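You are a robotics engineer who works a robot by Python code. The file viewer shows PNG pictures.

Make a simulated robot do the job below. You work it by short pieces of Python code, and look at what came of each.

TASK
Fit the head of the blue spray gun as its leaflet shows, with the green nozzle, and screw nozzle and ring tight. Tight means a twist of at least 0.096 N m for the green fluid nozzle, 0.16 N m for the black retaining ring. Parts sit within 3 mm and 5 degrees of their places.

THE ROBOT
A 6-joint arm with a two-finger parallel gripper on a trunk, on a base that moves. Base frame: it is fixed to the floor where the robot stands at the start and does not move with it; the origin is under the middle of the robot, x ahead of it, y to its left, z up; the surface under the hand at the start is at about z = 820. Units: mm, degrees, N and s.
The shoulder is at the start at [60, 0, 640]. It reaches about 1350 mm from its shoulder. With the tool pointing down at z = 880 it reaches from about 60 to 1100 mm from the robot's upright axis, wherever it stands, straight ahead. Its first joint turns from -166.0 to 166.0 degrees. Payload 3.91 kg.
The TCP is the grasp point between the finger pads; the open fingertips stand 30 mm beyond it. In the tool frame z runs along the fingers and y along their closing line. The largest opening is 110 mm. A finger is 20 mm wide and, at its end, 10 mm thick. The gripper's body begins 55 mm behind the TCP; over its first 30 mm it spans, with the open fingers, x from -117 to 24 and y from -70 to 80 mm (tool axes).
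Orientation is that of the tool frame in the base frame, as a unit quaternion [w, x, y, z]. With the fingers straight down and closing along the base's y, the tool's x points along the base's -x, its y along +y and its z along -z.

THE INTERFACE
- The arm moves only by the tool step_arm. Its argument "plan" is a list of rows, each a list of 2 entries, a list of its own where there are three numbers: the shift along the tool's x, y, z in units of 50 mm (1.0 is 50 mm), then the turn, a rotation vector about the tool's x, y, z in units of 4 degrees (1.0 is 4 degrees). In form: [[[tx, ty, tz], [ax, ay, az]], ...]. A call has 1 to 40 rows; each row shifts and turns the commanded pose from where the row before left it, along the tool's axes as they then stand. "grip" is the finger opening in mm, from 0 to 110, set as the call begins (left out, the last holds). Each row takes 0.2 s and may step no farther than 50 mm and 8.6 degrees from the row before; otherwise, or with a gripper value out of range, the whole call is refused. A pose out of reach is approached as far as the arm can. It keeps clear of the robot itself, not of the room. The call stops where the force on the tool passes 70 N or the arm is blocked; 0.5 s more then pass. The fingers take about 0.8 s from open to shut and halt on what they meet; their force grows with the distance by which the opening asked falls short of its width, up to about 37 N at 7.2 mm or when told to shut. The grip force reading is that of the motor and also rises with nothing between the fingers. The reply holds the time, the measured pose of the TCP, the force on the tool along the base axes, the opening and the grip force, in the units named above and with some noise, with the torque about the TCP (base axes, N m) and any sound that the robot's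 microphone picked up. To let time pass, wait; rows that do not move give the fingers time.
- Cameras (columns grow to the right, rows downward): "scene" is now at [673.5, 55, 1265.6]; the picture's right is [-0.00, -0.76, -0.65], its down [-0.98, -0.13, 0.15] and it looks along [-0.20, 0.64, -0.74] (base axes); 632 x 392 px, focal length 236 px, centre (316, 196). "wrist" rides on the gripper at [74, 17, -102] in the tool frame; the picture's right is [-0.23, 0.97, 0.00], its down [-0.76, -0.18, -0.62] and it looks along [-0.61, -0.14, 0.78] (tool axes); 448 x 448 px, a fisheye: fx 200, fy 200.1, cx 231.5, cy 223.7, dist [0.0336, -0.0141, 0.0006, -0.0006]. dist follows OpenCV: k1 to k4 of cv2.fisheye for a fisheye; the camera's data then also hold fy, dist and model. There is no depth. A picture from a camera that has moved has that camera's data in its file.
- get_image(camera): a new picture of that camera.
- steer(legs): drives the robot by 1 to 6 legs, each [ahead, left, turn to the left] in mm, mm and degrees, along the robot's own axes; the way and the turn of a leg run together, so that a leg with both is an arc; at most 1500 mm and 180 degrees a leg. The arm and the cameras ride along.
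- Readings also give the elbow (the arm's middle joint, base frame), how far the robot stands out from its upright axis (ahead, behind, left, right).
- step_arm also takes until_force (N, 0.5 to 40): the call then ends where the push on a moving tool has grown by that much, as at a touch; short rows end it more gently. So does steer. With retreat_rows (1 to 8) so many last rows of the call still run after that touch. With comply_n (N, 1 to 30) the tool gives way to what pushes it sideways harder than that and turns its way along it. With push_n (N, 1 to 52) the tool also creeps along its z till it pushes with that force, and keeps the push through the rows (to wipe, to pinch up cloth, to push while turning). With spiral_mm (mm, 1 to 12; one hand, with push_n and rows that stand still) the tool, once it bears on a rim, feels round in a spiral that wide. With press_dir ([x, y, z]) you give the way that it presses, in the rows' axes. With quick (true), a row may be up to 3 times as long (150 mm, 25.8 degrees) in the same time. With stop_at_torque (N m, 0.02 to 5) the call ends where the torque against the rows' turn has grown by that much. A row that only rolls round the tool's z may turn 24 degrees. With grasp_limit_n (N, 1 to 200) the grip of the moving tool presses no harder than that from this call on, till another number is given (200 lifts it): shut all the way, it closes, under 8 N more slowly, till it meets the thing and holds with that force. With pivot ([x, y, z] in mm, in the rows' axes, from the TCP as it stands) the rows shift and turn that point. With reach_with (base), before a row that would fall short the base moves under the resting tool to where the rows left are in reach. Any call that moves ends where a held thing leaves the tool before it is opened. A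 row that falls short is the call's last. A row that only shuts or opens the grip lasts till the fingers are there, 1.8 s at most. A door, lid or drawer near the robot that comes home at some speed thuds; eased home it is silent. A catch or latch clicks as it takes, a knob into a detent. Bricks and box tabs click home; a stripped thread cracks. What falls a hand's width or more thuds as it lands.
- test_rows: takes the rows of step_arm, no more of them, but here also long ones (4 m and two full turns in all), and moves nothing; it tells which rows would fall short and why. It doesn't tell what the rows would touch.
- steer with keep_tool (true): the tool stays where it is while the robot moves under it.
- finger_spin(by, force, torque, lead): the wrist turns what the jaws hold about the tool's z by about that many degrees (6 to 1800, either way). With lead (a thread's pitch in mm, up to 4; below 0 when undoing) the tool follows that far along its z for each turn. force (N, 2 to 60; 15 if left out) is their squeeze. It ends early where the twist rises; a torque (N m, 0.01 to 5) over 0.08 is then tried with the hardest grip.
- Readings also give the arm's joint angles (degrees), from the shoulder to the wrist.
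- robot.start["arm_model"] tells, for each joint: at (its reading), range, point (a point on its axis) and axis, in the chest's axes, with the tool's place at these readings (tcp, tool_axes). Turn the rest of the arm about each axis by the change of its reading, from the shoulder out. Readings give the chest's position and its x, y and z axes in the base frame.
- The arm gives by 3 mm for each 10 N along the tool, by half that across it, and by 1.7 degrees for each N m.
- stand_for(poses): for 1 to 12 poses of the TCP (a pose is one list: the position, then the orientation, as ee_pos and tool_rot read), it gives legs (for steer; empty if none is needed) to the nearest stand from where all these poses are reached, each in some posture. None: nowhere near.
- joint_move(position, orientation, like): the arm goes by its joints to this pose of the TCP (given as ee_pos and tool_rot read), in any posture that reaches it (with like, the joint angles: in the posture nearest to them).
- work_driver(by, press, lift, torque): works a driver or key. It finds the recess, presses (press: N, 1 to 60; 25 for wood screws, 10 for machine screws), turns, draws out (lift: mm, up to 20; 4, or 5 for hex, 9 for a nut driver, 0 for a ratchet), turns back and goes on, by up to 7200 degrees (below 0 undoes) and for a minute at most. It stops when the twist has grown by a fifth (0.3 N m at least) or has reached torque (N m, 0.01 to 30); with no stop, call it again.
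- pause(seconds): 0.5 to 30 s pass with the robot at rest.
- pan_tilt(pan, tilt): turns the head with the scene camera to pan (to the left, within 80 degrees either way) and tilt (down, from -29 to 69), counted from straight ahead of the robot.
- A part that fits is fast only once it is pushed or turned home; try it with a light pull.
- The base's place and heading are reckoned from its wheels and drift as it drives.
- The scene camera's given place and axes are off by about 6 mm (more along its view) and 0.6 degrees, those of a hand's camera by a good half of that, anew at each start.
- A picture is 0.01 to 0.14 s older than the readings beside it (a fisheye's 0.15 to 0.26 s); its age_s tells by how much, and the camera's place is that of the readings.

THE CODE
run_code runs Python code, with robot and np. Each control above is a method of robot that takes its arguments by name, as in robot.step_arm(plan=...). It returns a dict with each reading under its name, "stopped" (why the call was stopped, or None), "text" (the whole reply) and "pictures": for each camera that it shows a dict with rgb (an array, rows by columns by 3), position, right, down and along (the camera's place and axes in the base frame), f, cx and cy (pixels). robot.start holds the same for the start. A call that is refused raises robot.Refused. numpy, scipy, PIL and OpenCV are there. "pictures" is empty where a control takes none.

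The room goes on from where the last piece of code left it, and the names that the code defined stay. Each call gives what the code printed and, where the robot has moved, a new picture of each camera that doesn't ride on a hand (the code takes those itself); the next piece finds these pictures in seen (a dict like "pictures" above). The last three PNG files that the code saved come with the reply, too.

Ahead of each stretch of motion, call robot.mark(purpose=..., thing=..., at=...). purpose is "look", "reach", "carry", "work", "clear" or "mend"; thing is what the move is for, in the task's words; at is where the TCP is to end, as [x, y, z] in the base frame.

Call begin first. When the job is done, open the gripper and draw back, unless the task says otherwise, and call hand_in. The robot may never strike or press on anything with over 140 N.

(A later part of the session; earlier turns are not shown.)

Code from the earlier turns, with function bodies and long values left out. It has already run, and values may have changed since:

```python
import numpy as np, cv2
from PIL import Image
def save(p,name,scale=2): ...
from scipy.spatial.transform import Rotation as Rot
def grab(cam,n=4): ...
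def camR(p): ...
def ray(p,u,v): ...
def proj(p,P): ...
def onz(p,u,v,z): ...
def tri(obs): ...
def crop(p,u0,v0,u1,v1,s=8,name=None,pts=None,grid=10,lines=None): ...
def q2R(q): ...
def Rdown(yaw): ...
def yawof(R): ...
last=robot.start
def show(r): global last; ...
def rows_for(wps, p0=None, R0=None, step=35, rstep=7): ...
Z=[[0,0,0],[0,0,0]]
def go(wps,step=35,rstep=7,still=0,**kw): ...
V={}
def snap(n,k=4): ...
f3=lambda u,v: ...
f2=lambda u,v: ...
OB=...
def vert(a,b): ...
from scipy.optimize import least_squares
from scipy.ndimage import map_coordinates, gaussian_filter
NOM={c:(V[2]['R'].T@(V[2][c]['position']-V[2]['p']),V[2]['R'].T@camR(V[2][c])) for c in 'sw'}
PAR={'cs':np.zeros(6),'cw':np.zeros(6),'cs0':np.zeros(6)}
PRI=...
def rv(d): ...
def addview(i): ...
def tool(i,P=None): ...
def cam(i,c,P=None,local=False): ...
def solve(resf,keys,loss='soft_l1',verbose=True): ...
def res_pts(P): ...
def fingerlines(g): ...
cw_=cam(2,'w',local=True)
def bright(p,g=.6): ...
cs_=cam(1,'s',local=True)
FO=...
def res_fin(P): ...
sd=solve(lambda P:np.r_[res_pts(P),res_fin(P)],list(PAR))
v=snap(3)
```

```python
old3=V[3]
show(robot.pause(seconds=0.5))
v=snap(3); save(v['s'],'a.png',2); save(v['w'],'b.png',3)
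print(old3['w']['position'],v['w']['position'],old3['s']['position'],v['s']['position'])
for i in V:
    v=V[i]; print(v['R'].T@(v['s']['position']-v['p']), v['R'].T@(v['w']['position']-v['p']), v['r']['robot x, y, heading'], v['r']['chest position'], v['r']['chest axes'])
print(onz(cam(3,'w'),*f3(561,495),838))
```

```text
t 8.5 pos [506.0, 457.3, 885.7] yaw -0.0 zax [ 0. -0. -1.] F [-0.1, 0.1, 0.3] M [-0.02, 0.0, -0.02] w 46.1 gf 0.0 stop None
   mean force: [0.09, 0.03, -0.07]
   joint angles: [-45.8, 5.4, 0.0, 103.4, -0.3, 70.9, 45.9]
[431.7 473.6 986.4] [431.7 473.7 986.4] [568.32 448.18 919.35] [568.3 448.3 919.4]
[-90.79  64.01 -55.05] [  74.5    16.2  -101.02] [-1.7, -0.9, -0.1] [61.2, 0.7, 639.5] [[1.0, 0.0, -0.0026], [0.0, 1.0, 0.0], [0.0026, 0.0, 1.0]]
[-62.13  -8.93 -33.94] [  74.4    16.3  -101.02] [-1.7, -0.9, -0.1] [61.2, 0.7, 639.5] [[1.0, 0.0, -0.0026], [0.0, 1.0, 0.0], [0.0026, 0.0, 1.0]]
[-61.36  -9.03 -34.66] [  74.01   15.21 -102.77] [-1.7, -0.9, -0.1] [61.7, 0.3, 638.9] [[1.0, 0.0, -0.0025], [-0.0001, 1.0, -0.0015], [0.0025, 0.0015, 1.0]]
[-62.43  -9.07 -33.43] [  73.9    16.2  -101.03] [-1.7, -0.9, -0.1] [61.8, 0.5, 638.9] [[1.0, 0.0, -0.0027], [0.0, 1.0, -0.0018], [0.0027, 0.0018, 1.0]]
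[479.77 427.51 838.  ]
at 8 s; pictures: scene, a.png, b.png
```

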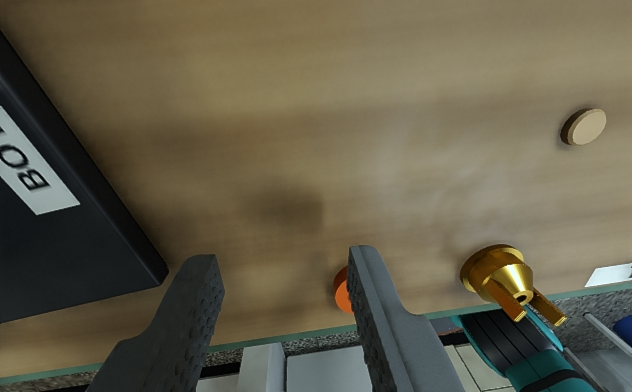

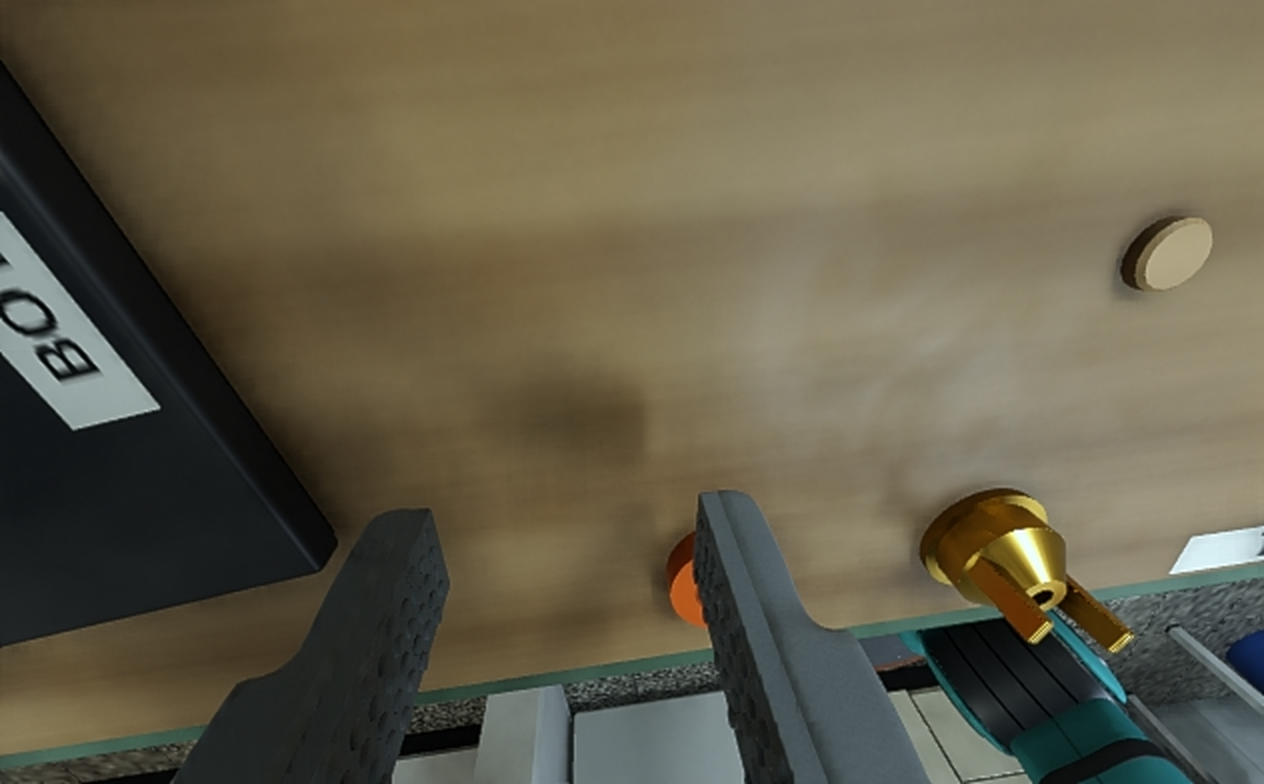

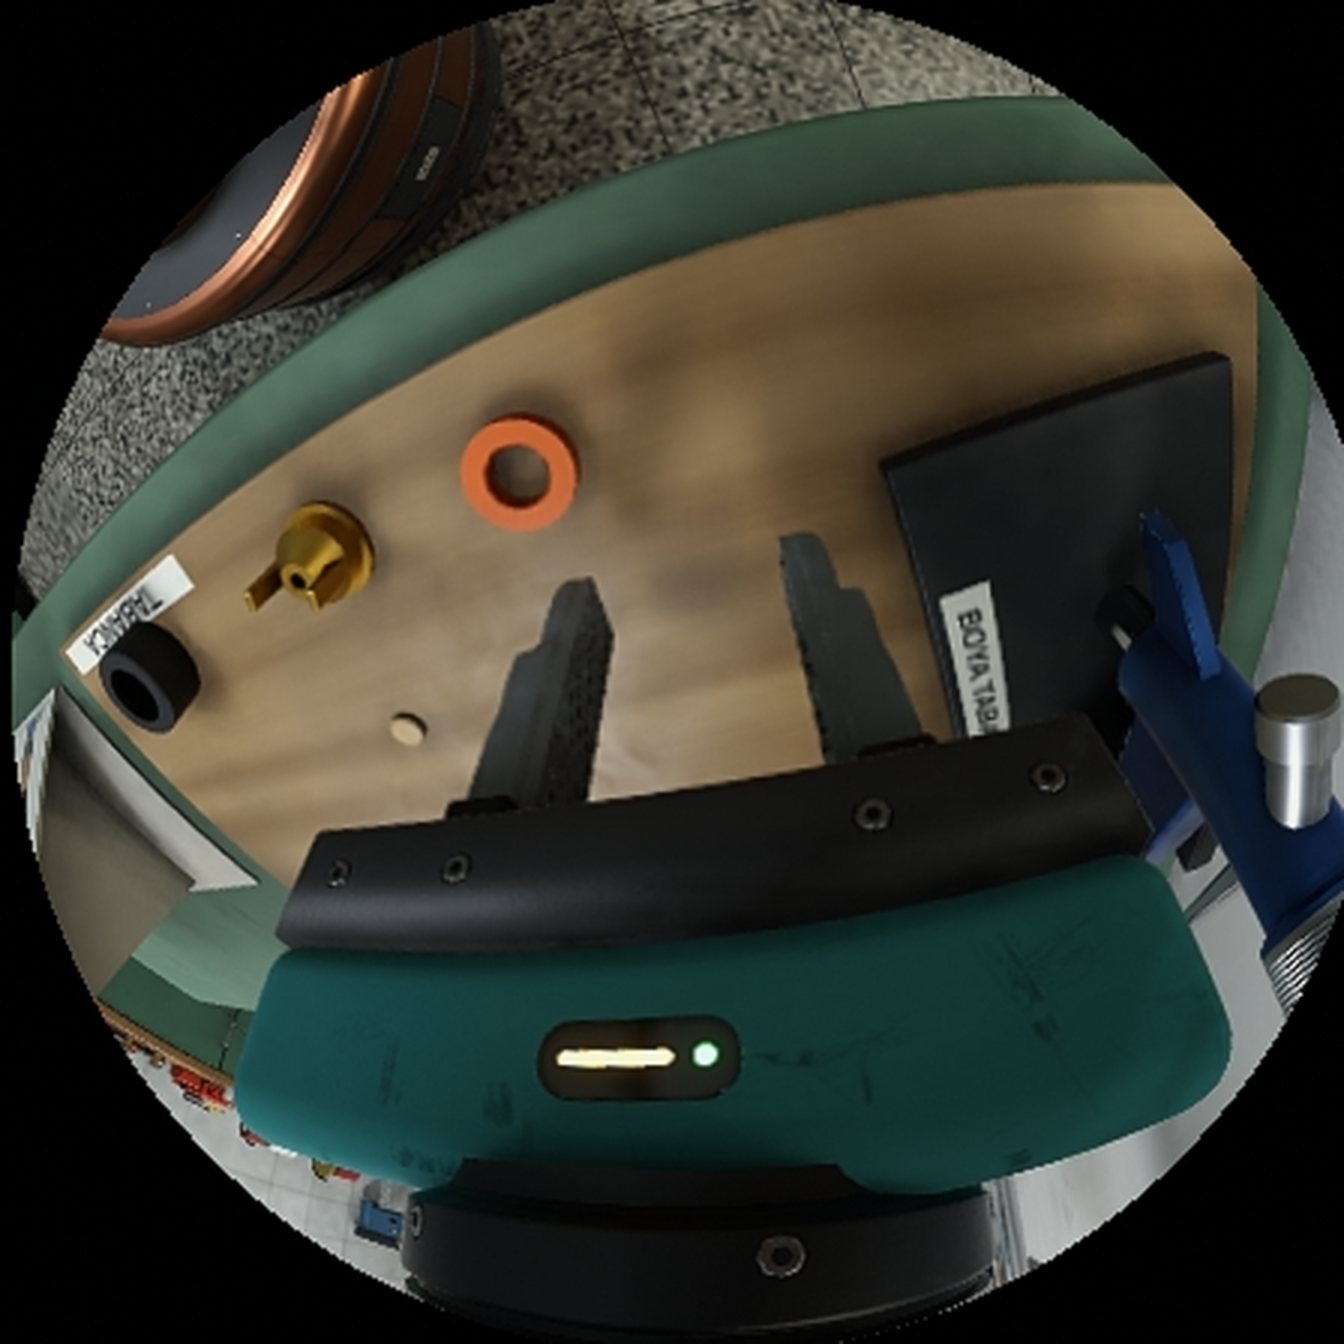

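```python
import time
for c in 'sw':
    NOM[c]=(np.mean([V[i]['R'].T@(V[i][c]['position']-V[i]['p']) for i in (1,3)],0),Rot.from_matrix([V[i]['R'].T@camR(V[i][c]) for i in (1,3)]).mean().as_matrix())
def toolfrom(p,c):
    R=Rot.from_matrix(camR(p)).as_matrix()@NOM[c][1].T; return p['position']-R@NOM[c][0],R
for i in (1,2,3):
    for c in 'sw':
        p,R=toolfrom(V[i][c],c); print(i,c,p,R[:,2]*1000,V[i]['p'],V[i]['R'][:,2]*1000)
for _ in range(3):
    print([toolfrom(robot.get_image(camera=n)['pictures'][n],n[0])[0] for n in ('scene','wrist')])
for k in [k for k in PAR if k[0]=='v']: PAR.pop(k)
def addview(i,s=1):
    for c in 'sw':
        k='v%s%s'%(i,c); PAR[k]=np.zeros(6); PRI[k]=(np.zeros(6),s*np.array([.2,.2,.2,.04,.04,.04]))
for i in V: addview(i,2 if i==2 else 1)
def cam(i,c,P=None,local=False):
    P=P or PAR
    if local: p,R=NOM[c]
    else:
        j=P.get('v%s%s'%(i,c),np.zeros(6)); p=V[i][c]['position']+j[:3]; R=rv(j[3:])@camR(V[i][c])
    e=P['c'+c]+(P['cs0'] if (i==0 and c=='s' and not local) else 0)
    M=R@rv(e[3:]); o=dict(V[i][c]); o.update(position=p+R@e[:3],right=M[:,0],down=M[:,1],along=M[:,2]); return o
for n,c,uv in [('lab1','s',f2(160,407.5)),('lab2','s',f2(73,430)),('peg','s',f2(1177,254)),('tl1','s',f2(1191,535)),('captop','s',f2(1043,597)),
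  ('lab1','w',f3(939,595)),('lab2','w',f3(988,580)),('peg','w',f3(406,730)),('tl1','w',f3(194,585)),('tl2','w',f3(84,672)),('captop','w',f3(297,580)),('b_fr','w',f3(59,651))]:
    OB[n].append((3,c,uv))
OB['pl1']=OB['pl1'][:0]; OB['pl2']=[]; OB.pop('pl1'); OB.pop('pl2'); PL=[PAR.pop('p_pl1'),PAR.pop('p_pl2')]
FO+=[(3,'s',-1,1,f3(645,762)),(3,'s',1,1,f3(676,876)),(3,'s',-1,-1,f3(1048,739))]
def res_pts(P):
    C={}; r=[]
    for n,o in OB.items():
        for i,c,uv in o:
            if (i,c) not in C: C[i,c]=cam(i,c,P)
            r.append((proj(C[i,c],P['p_'+n])-uv)/.4)
    r.append(np.array([P['p_b_fr'][2]-P['p_b_fl'][2],P['p_b_fr'][2]-P['p_tl1'][2],P['p_b_fr'][2]-P['p_tl2'][2],P['p_lab1'][2]-P['p_lab2'][2]])/.3)
    return np.concatenate(r)
sd=solve(lambda P:np.r_[res_pts(P),res_fin(P)],list(PAR))
for k in PAR: print(k,PAR[k],sd[k])
print(np.std(res_pts(PAR)),np.std(res_fin(PAR)))
print(onz(cam(3,'w'),*f3(518,474),PAR['p_or'][2]))
```

```text
1 s [ 582.64   -8.97 1210.86] [   -2.3      0.91 -1000.  ] [ 582.8   -9.  1210.6] [   -2.     2. -1000.]
1 w [ 582.48   -9.08 1210.57] [   -2.53     1.35 -1000.  ] [ 582.8   -9.  1210.6] [   -2.     2. -1000.]
2 s [ 508.31  435.51 1010.72] [  -3.24    0.2  -999.99] [ 509.2  435.6 1009.8] [  -4.      2.   -999.99]
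2 w [ 509.31  434.15 1011.58] [  -4.14   -0.92 -999.99] [ 509.2  435.6 1009.8] [  -4.      2.   -999.99]
3 s [506.16 457.27 885.44] [   4.3    -0.91 -999.99] [506.  457.3 885.7] [   4.     -2.   -999.99]
3 w [506.32 457.38 885.74] [   4.53   -1.35 -999.99] [506.  457.3 885.7] [   4.     -2.   -999.99]
[array([506.16, 457.27, 885.44]), array([506.32, 457.38, 885.74])]
[array([506.16, 457.27, 885.44]), array([506.32, 457.38, 885.74])]
[array([506.16, 457.27, 885.44]), array([506.32, 457.38, 885.74])]
cs [-3.11 -1.92 -4.74  0.1   0.1   0.02] [0.19 0.48 0.83 0.12 0.07 0.07]
cw [ 1.43 -1.25 -3.29 -0.17  0.18  0.21] [0.4  0.68 0.85 0.14 0.12 0.07]
cs0 [ 0.15 -0.2   0.06  0.03  0.02  0.05] [1.12 1.08 1.05 0.12 0.11 0.12]
p_b_fr [463.78 133.97 831.88] [0.59 0.63 0.95]
p_b_fl [410.3  649.31 831.84] [0.62 0.79 0.99]
p_t_fl [379.21 697.78 819.49] [1.16 1.9  1.88]
p_lab1 [531.81 526.74 843.95] [0.29 0.38 0.97]
p_lab2 [528.47 542.09 844.24] [0.3  0.43 0.96]
p_or [508.93 458.55 839.59] [0.42 0.41 1.33]
p_peg [552.77 332.76 835.  ] [0.35 0.43 0.94]
p_tl1 [468.25 274.24 831.98] [0.42 0.48 0.94]
p_tl2 [481.24 144.   831.94] [0.58 0.6  0.97]
p_gun [541.06 586.66 985.6 ] [0.92 1.33 1.46]
p_captop [474.87 345.04 853.14] [0.35 0.4  0.93]
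fin [ 9.35  1.01 30.08] [0.11 0.16 0.87]
v0s [ 0. -0. -0. -0.  0. -0.] [0.2  0.2  0.2  0.04 0.04 0.04]
v0w [-0.    0.02  0.02  0.02  0.    0.  ] [0.2  0.2  0.2  0.04 0.04 0.04]
v1s [-0.02 -0.03 -0.02 -0.01  0.01  0.01] [0.2  0.2  0.2  0.04 0.04 0.04]
v1w [-0. -0.  0.  0. -0.  0.] [0.2  0.2  0.2  0.04 0.04 0.04]
v2s [ 0.28 -0.32  0.4   0.04  0.   -0.02] [0.29 0.29 0.29 0.06 0.07 0.06]
v2w [-0.05  0.79 -0.4   0.11  0.    0.06] [0.33 0.33 0.34 0.06 0.07 0.07]
v3s [-0.05 -0.04 -0.05  0.   -0.    0.01] [0.19 0.18 0.18 0.04 0.04 0.04]
v3w [ 0.01 -0.07  0.06 -0.02 -0.   -0.01] [0.19 0.18 0.19 0.04 0.04 0.04]
0.7853693872692248 0.7104130551683059
[470.45 418.8  839.59]
at 8 s; pictures: none, as the robot has not moved
```

```python
def snap(n,k=4,wait=.8):
    global last
    time.sleep(wait)
    s=grab('scene',k); w=grab('wrist',k)
    (p1,R1),(p2,R2)=toolfrom(s,'s'),toolfrom(w,'w'); p=(p1+p2)/2; R=Rot.from_matrix([R1,R2]).mean()
    last=dict(last); print('settled',p,'yaw %.2f'%yawof(R.as_matrix()),R.as_matrix()[:2,2]*1000,'d',p1-p2); last['ee_pos']=list(p); q=R.as_quat(); last['tool_rot']=[q[3],*q[:3]]
    V[n]=dict(s=s,w=w,p=p,R=R.as_matrix(),g=last['grip_width'],r=last); addview(n)
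    return V[n]
robot.mark(purpose='reach',thing='orange ring',at=[470.5,418.8,863.3])
go([([473,421.5,879],0),([470.5,418.8,873],0),([470.5,418.8,865.5],0)],step=12)
v=snap(4); save(v['s'],'a.png',3); save(v['w'],'b.png',3)
```

```text
t 10.2 pos [472.6, 419.1, 865.4] yaw -0.0 zax [ 0. -0. -1.] F [-0.2, -1.0, 0.1] M [-0.01, 0.03, 0.0] w 46.1 gf 0.0 stop None
   joint angles: [-45.6, 1.2, 0.0, 110.5, -0.3, 68.0, 45.7]
   joints allow a turn about the tool's z of: [120.0, -210.0]
settled [472.01 419.   866.39] yaw -0.04 [ 3.83 -1.94] d [ 0.13 -0.03 -1.34]
at 10 s; pictures: scene, a.png, b.png
```

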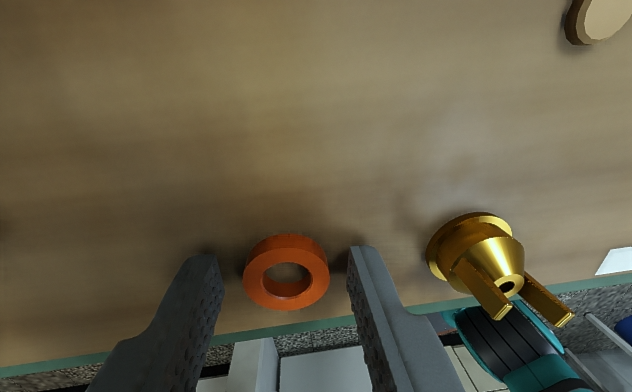

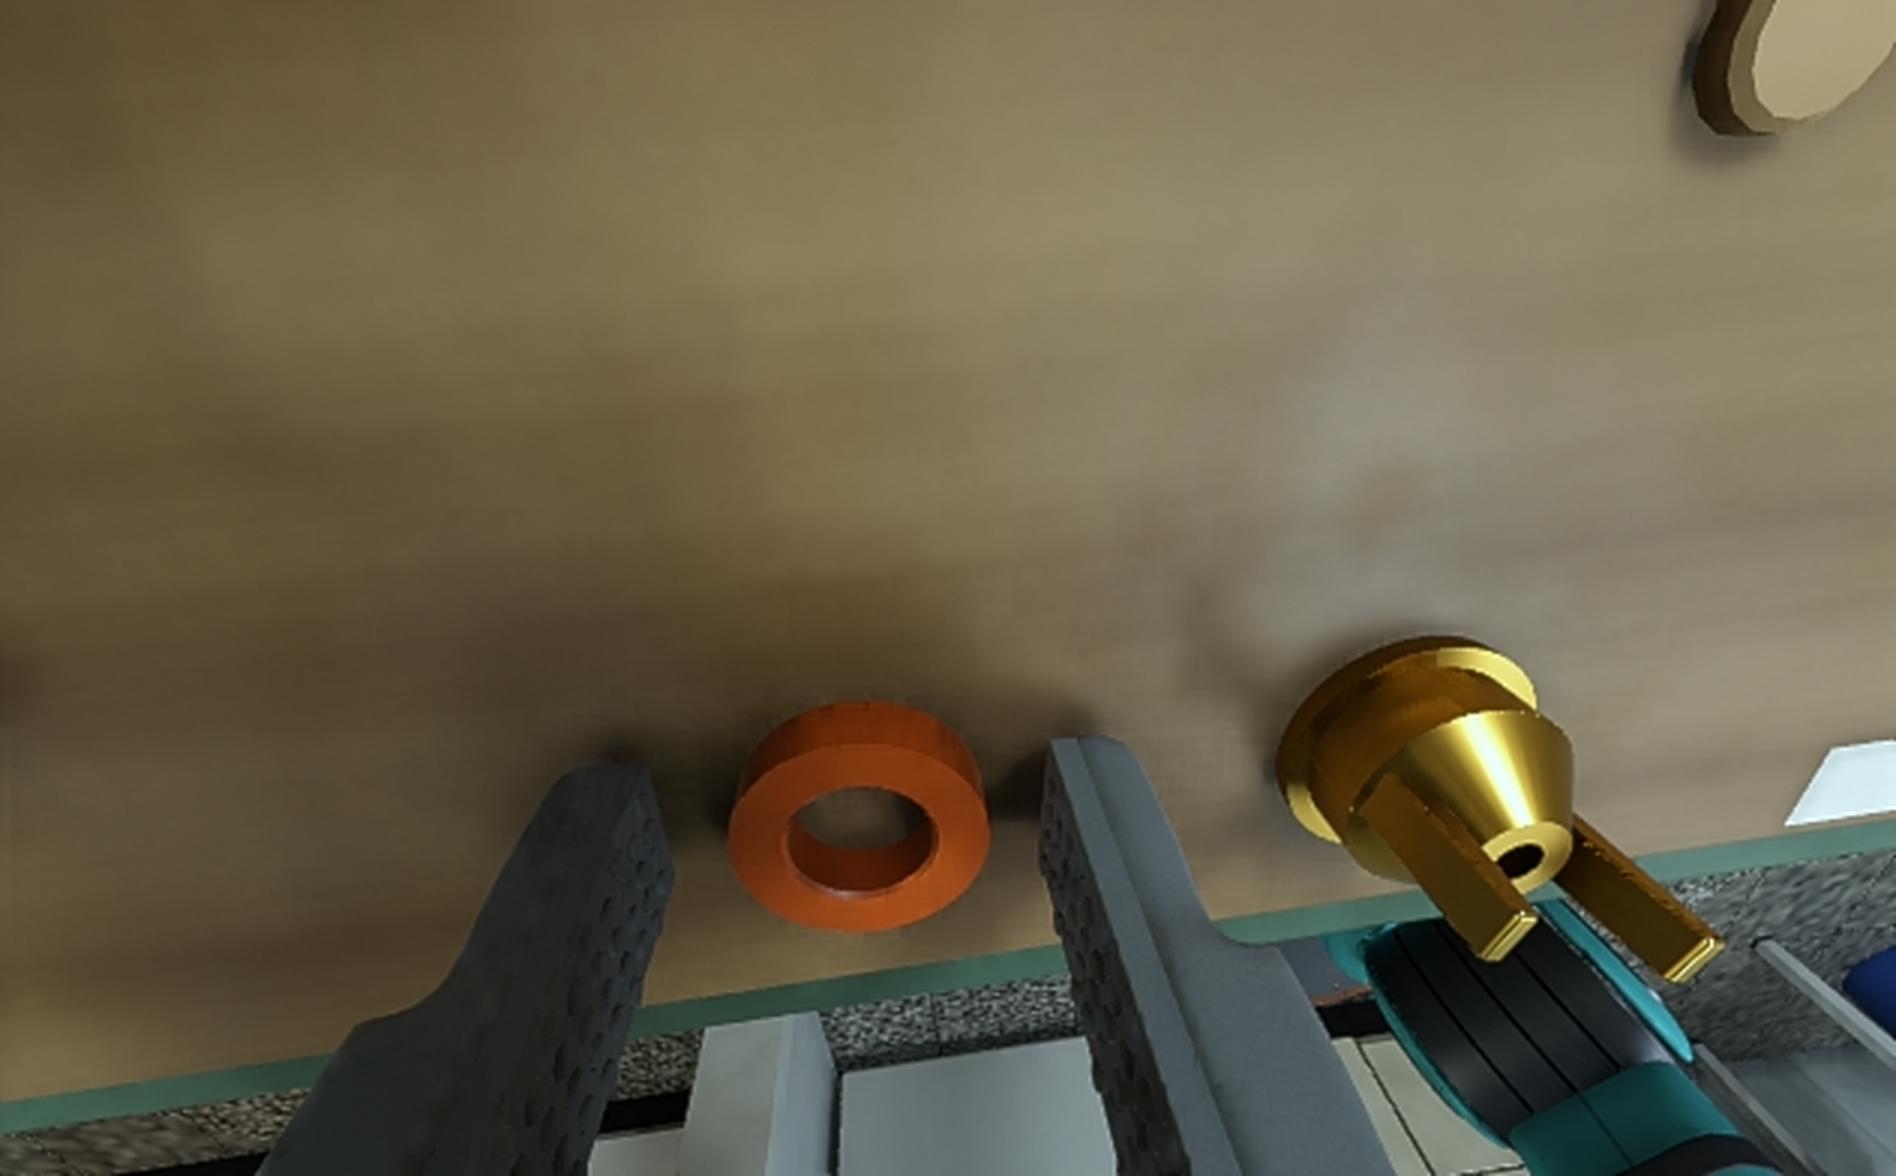

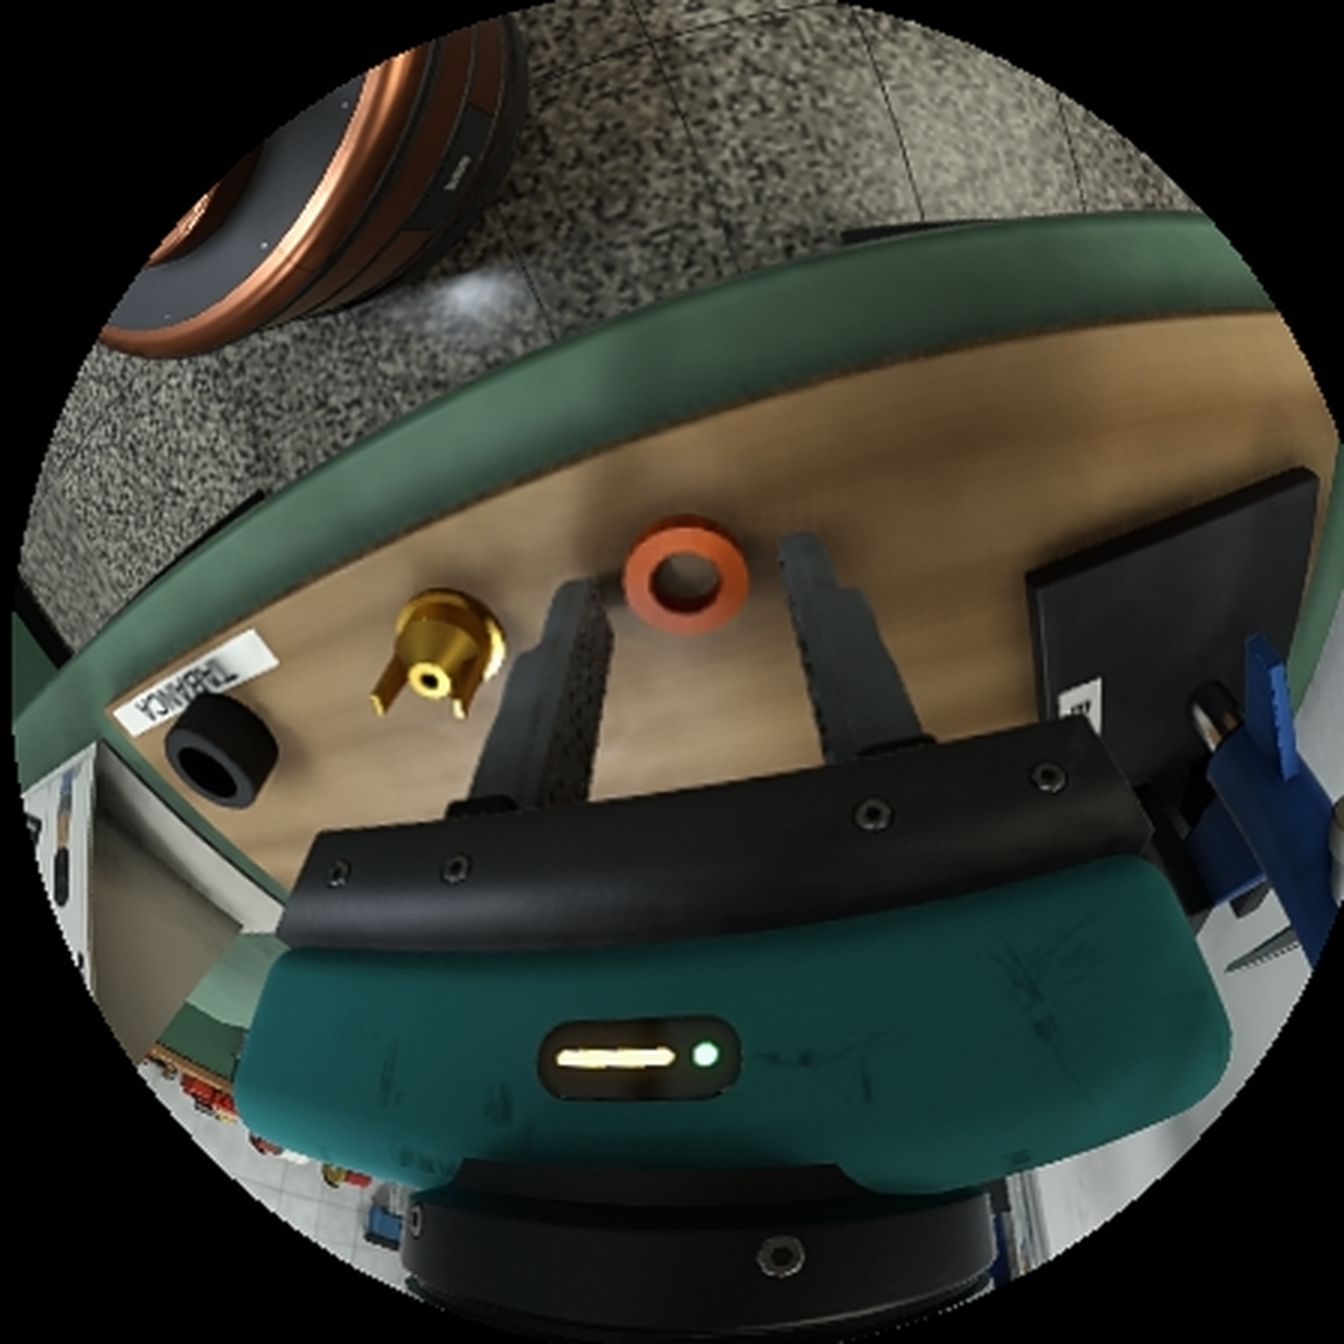

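```python
def snap(n,k=3,wait=.5):
    global last
    if wait: last=robot.pause(seconds=wait)
    s=grab('scene',k); w=grab('wrist',k)
    (p1,R1),(p2,R2)=toolfrom(s,'s'),toolfrom(w,'w'); p=np.array(last['ee_pos']); R=q2R(last['tool_rot'])
    print('snap',n,p,'yaw %.2f'%yawof(R),R[:2,2]*1000,'ds',p1-p,'dw',p2-p,'F',last.get('mean force'),'w',last['grip_width'])
    V[n]=dict(s=s,w=w,p=p,R=R,g=last['grip_width'],r=last); addview(n)
    return V[n]
def circ(c,r,a): 
    a=np.radians(np.asarray(a,float)); return np.asarray(c,float)+r*np.stack([np.cos(a),np.sin(a),0*a],-1)
def findedges(C,X,X2,rng=2.5,minm=4):
    u=proj(C,X); t=proj(C,X2)-u; t/=np.linalg.norm(t,axis=1)[:,None]; n=np.stack([t[:,1],-t[:,0]],1)
    s=np.arange(-rng-.5,rng+.51,.125); pts=u[:,None]+s[None,:,None]*n[:,None]
    im=C['rgb'].astype(float)
    pr=np.stack([map_coordinates(im[...,k],[pts[...,1],pts[...,0]],order=3,mode='nearest') for k in range(3)],-1)
    g=np.linalg.norm(pr[:,8:]-pr[:,:-8],axis=-1); ss=s[4:-4]; j=g.argmax(1)
    ok=(j>0)&(j<len(ss)-1)&(g.max(1)>minm)&(u[:,0]>2)&(u[:,1]>2)&(u[:,0]<im.shape[1]-3)&(u[:,1]<im.shape[0]-3)
    return u+ss[j][:,None]*n,n,ok
def fitc(x0,specs,rngs=(3,2,1.5),free=None,name=None,sc=8):
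    # specs: (C, func(x)->(centre,r), angles)
    x=np.array(x0,float); free=list(range(len(x))) if free is None else free
    for rng in rngs:
        E=[]
        for C,fn,a in specs:
            a=np.asarray(a,float); c,r=fn(x); e,n,ok=findedges(C,circ(c,r,a),circ(c,r,a+.5),rng); E.append((a[ok],e[ok],n[ok]))
        def f(y):
            xx=x.copy(); xx[free]=y
            return np.concatenate([((proj(C,circ(*fn(xx),a))-e)*n).sum(1) for (C,fn,_),(a,e,n) in zip(specs,E)])
        s=least_squares(f,x[free],loss='cauchy',f_scale=.3); x[free]=s.x
    print('fit',x,'n',len(s.fun),'med',np.median(abs(s.fun)).round(2))
    if name: drawc(x,specs,name,sc)
    return x
def drawc(x,specs,name,sc=8,pad=14):
    G={}
    for C,fn,a in specs: G.setdefault(id(C),[C,[]])[1].append(proj(C,circ(*fn(x),a)))
    ims=[]
    for C,L in G.values():
        U=np.concatenate(L); lo=U.min(0)-pad; hi=U.max(0)+pad; s=int(max(2,min(14,850/(hi-lo).max())))
        ims.append(crop(bright(C,.75),*lo,*hi,s,pts=U))
    hcat(ims,name)
def hcat(ims,name):
    o=Image.new('RGB',(sum(i.width for i in ims),max(i.height for i in ims))); x=0
    for i in ims: o.paste(i,(x,0)); x+=i.width
    o.save(name)
A=np.arange(0,360,8); AR=lambda a,b,s=8:np.arange(a,b+.1,s)
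Cs,Cw=cam(4,'s'),cam(4,'w')
print(tri([(Cs,*f3(859,842)),(Cw,*f3(686,581))]))
top=lambda x:(x[:3],x[3]); bot=lambda x:([x[0],x[1],x[4]],x[3]); inn=lambda x:(x[:3],x[5])
xo=fitc([470.5,418.8,839.5,15.5,832,8.7],[(Cs,top,A),(Cw,top,A),(Cs,bot,AR(-60,60)),(Cw,bot,AR(110,230)),(Cs,inn,AR(-70,70)),(Cw,inn,A)],name='a.png')
```

```text
(array([469.14, 418.57, 838.32]), [0.2519309403535797, 0.2519523241819868])
fit [469.62 418.53 839.18  15.98 831.21   9.48] n 179 med 0.24
at 10 s; pictures: a.png
```

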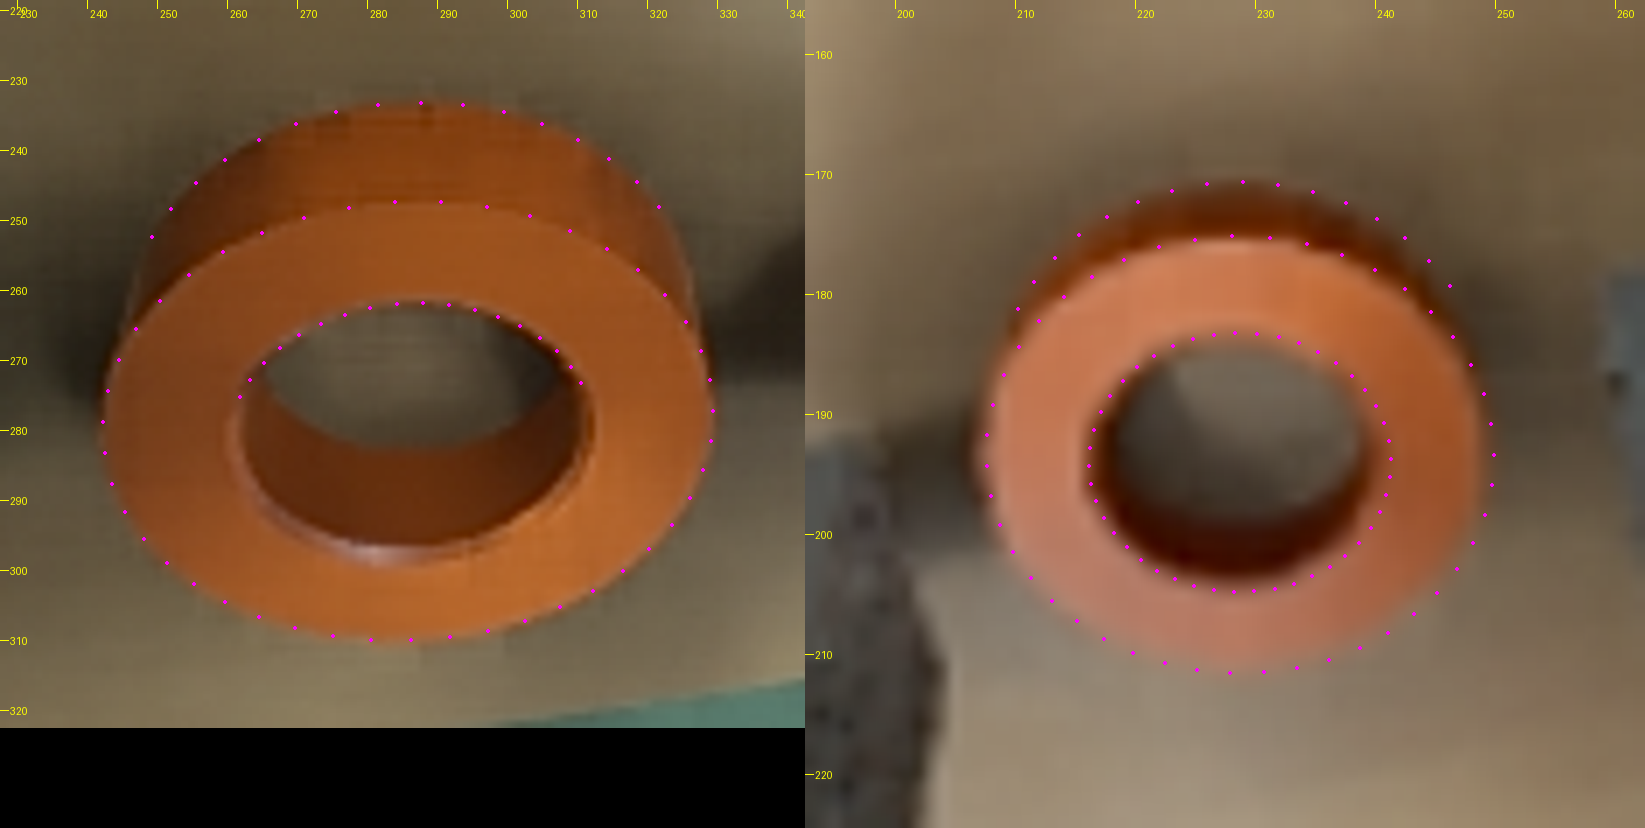

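```python
last=dict(last); last['ee_pos']=[472.6,419.1,865.4]
robot.mark(purpose='reach',thing='orange ring',at=[469.5,418.6,863])
go([([469.5,418.6,863],0)])
show(robot.step_arm(plan=[Z],grip=0,grasp_limit_n=15))
v=snap(5)
Cs,Cw=cam(5,'s'),cam(5,'w')
a1=np.r_[AR(-70,70),AR(110,250)]
xo=fitc(xo,[(Cs,top,a1),(Cw,top,a1),(Cs,bot,AR(-60,60)),(Cw,bot,AR(120,230)),(Cs,inn,AR(-70,70)),(Cw,inn,A)],name='a.png')
print(v['R'].T@(xo[:3]-v['p']))
```

```text
t 11.0 pos [470.4, 419.9, 861.5] yaw 0.0 zax [-0. -0. -1.] F [-0.1, 0.5, 0.7] M [-0.03, 0.04, -0.03] w 46.1 gf 0.1 stop None
   joint angles: [-45.7, 1.3, 0.0, 110.7, 0.0, 68.1, 45.7]
   joints allow a turn about the tool's z of: [120.0, -210.0]
t 12.2 pos [470.4, 419.5, 861.8] yaw -0.0 zax [ 0.   -0.01 -1.  ] F [0.3, 0.0, 0.8] M [0.01, -0.05, 0.02] w 30.6 gf 13.3 stop None
   mean force: [0.06, 0.02, 0.51]
   joint angles: [-45.7, 1.3, 0.0, 110.7, -0.2, 68.1, 45.8]
   joints allow a turn about the tool's z of: [120.0, -210.0]
snap 5 [470.4 419.5 861.7] yaw -0.00 [ 2. -6.] ds [-0.72  0.03  0.93] dw [-0.43 -0.57  0.1 ] F [-0.17, 0.19, 0.93] w 30.6
fit [471.11 419.38 839.93  15.8  832.08   9.31] n 162 med 0.24
[-0.67  0.01 21.77]
at 13 s; pictures: scene, a.png
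```

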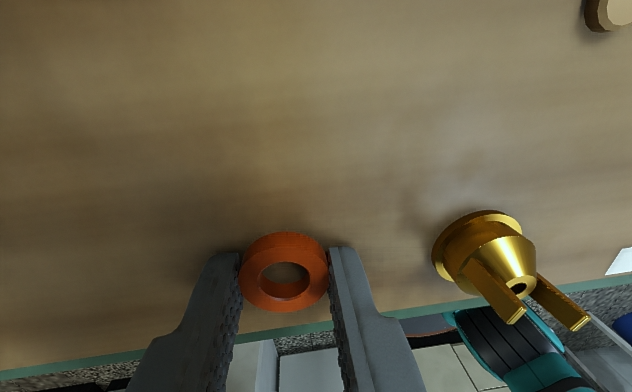

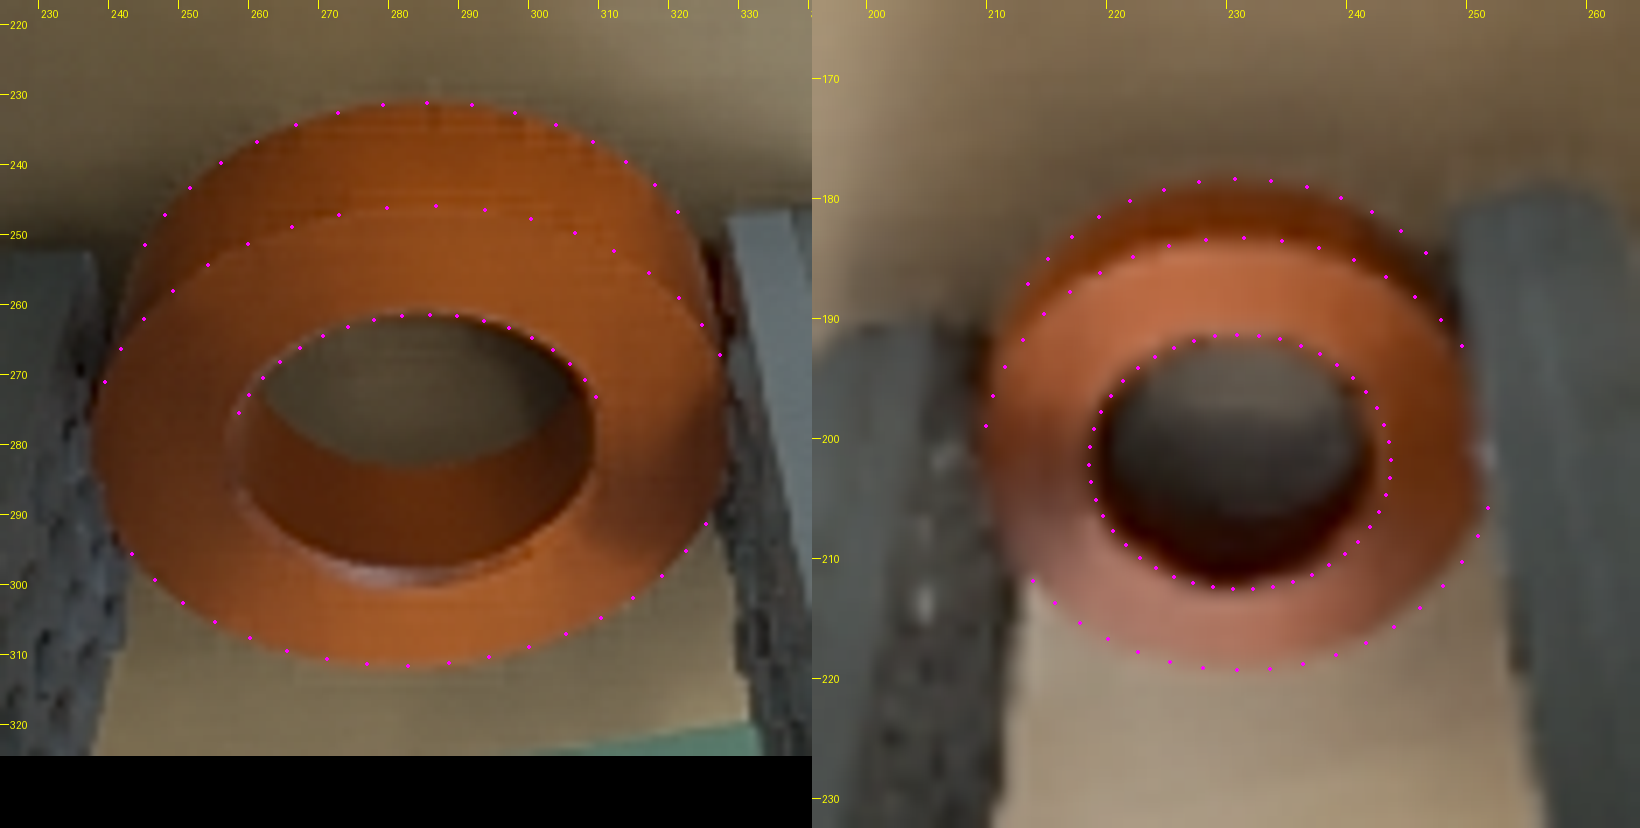

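```python
robot.mark(purpose='carry',thing='orange ring',at=[541,587,1009])
go([([470.5,420,900],0),([480,440,985],0),([500,485,1040],0),([525,550,1050],0),([541,587,1042],0)],step=30)
v=snap(6); save(v['s'],'a.png',3); save(v['w'],'b.png',3)
```

```text
t 15.7 pos [540.4, 585.3, 1043.2] yaw -0.0 zax [-0.  0. -1.] F [0.3, 0.4, 0.9] M [0.01, 0.03, 0.01] w 30.6 gf 12.9 stop None
   joint angles: [-50.6, 15.7, 0.0, 73.5, 0.1, 90.6, 50.6]
   joints allow a turn about the tool's z of: [120.0, -220.0]
snap 6 [ 540.7  585.4 1043. ] yaw -0.00 [-2.  2.] ds [-0.16 -0.31  0.97] dw [0.42 0.54 1.36] F [0.52, 0.1, 0.03] w 30.6
at 16 s; pictures: scene, a.png, b.png
```

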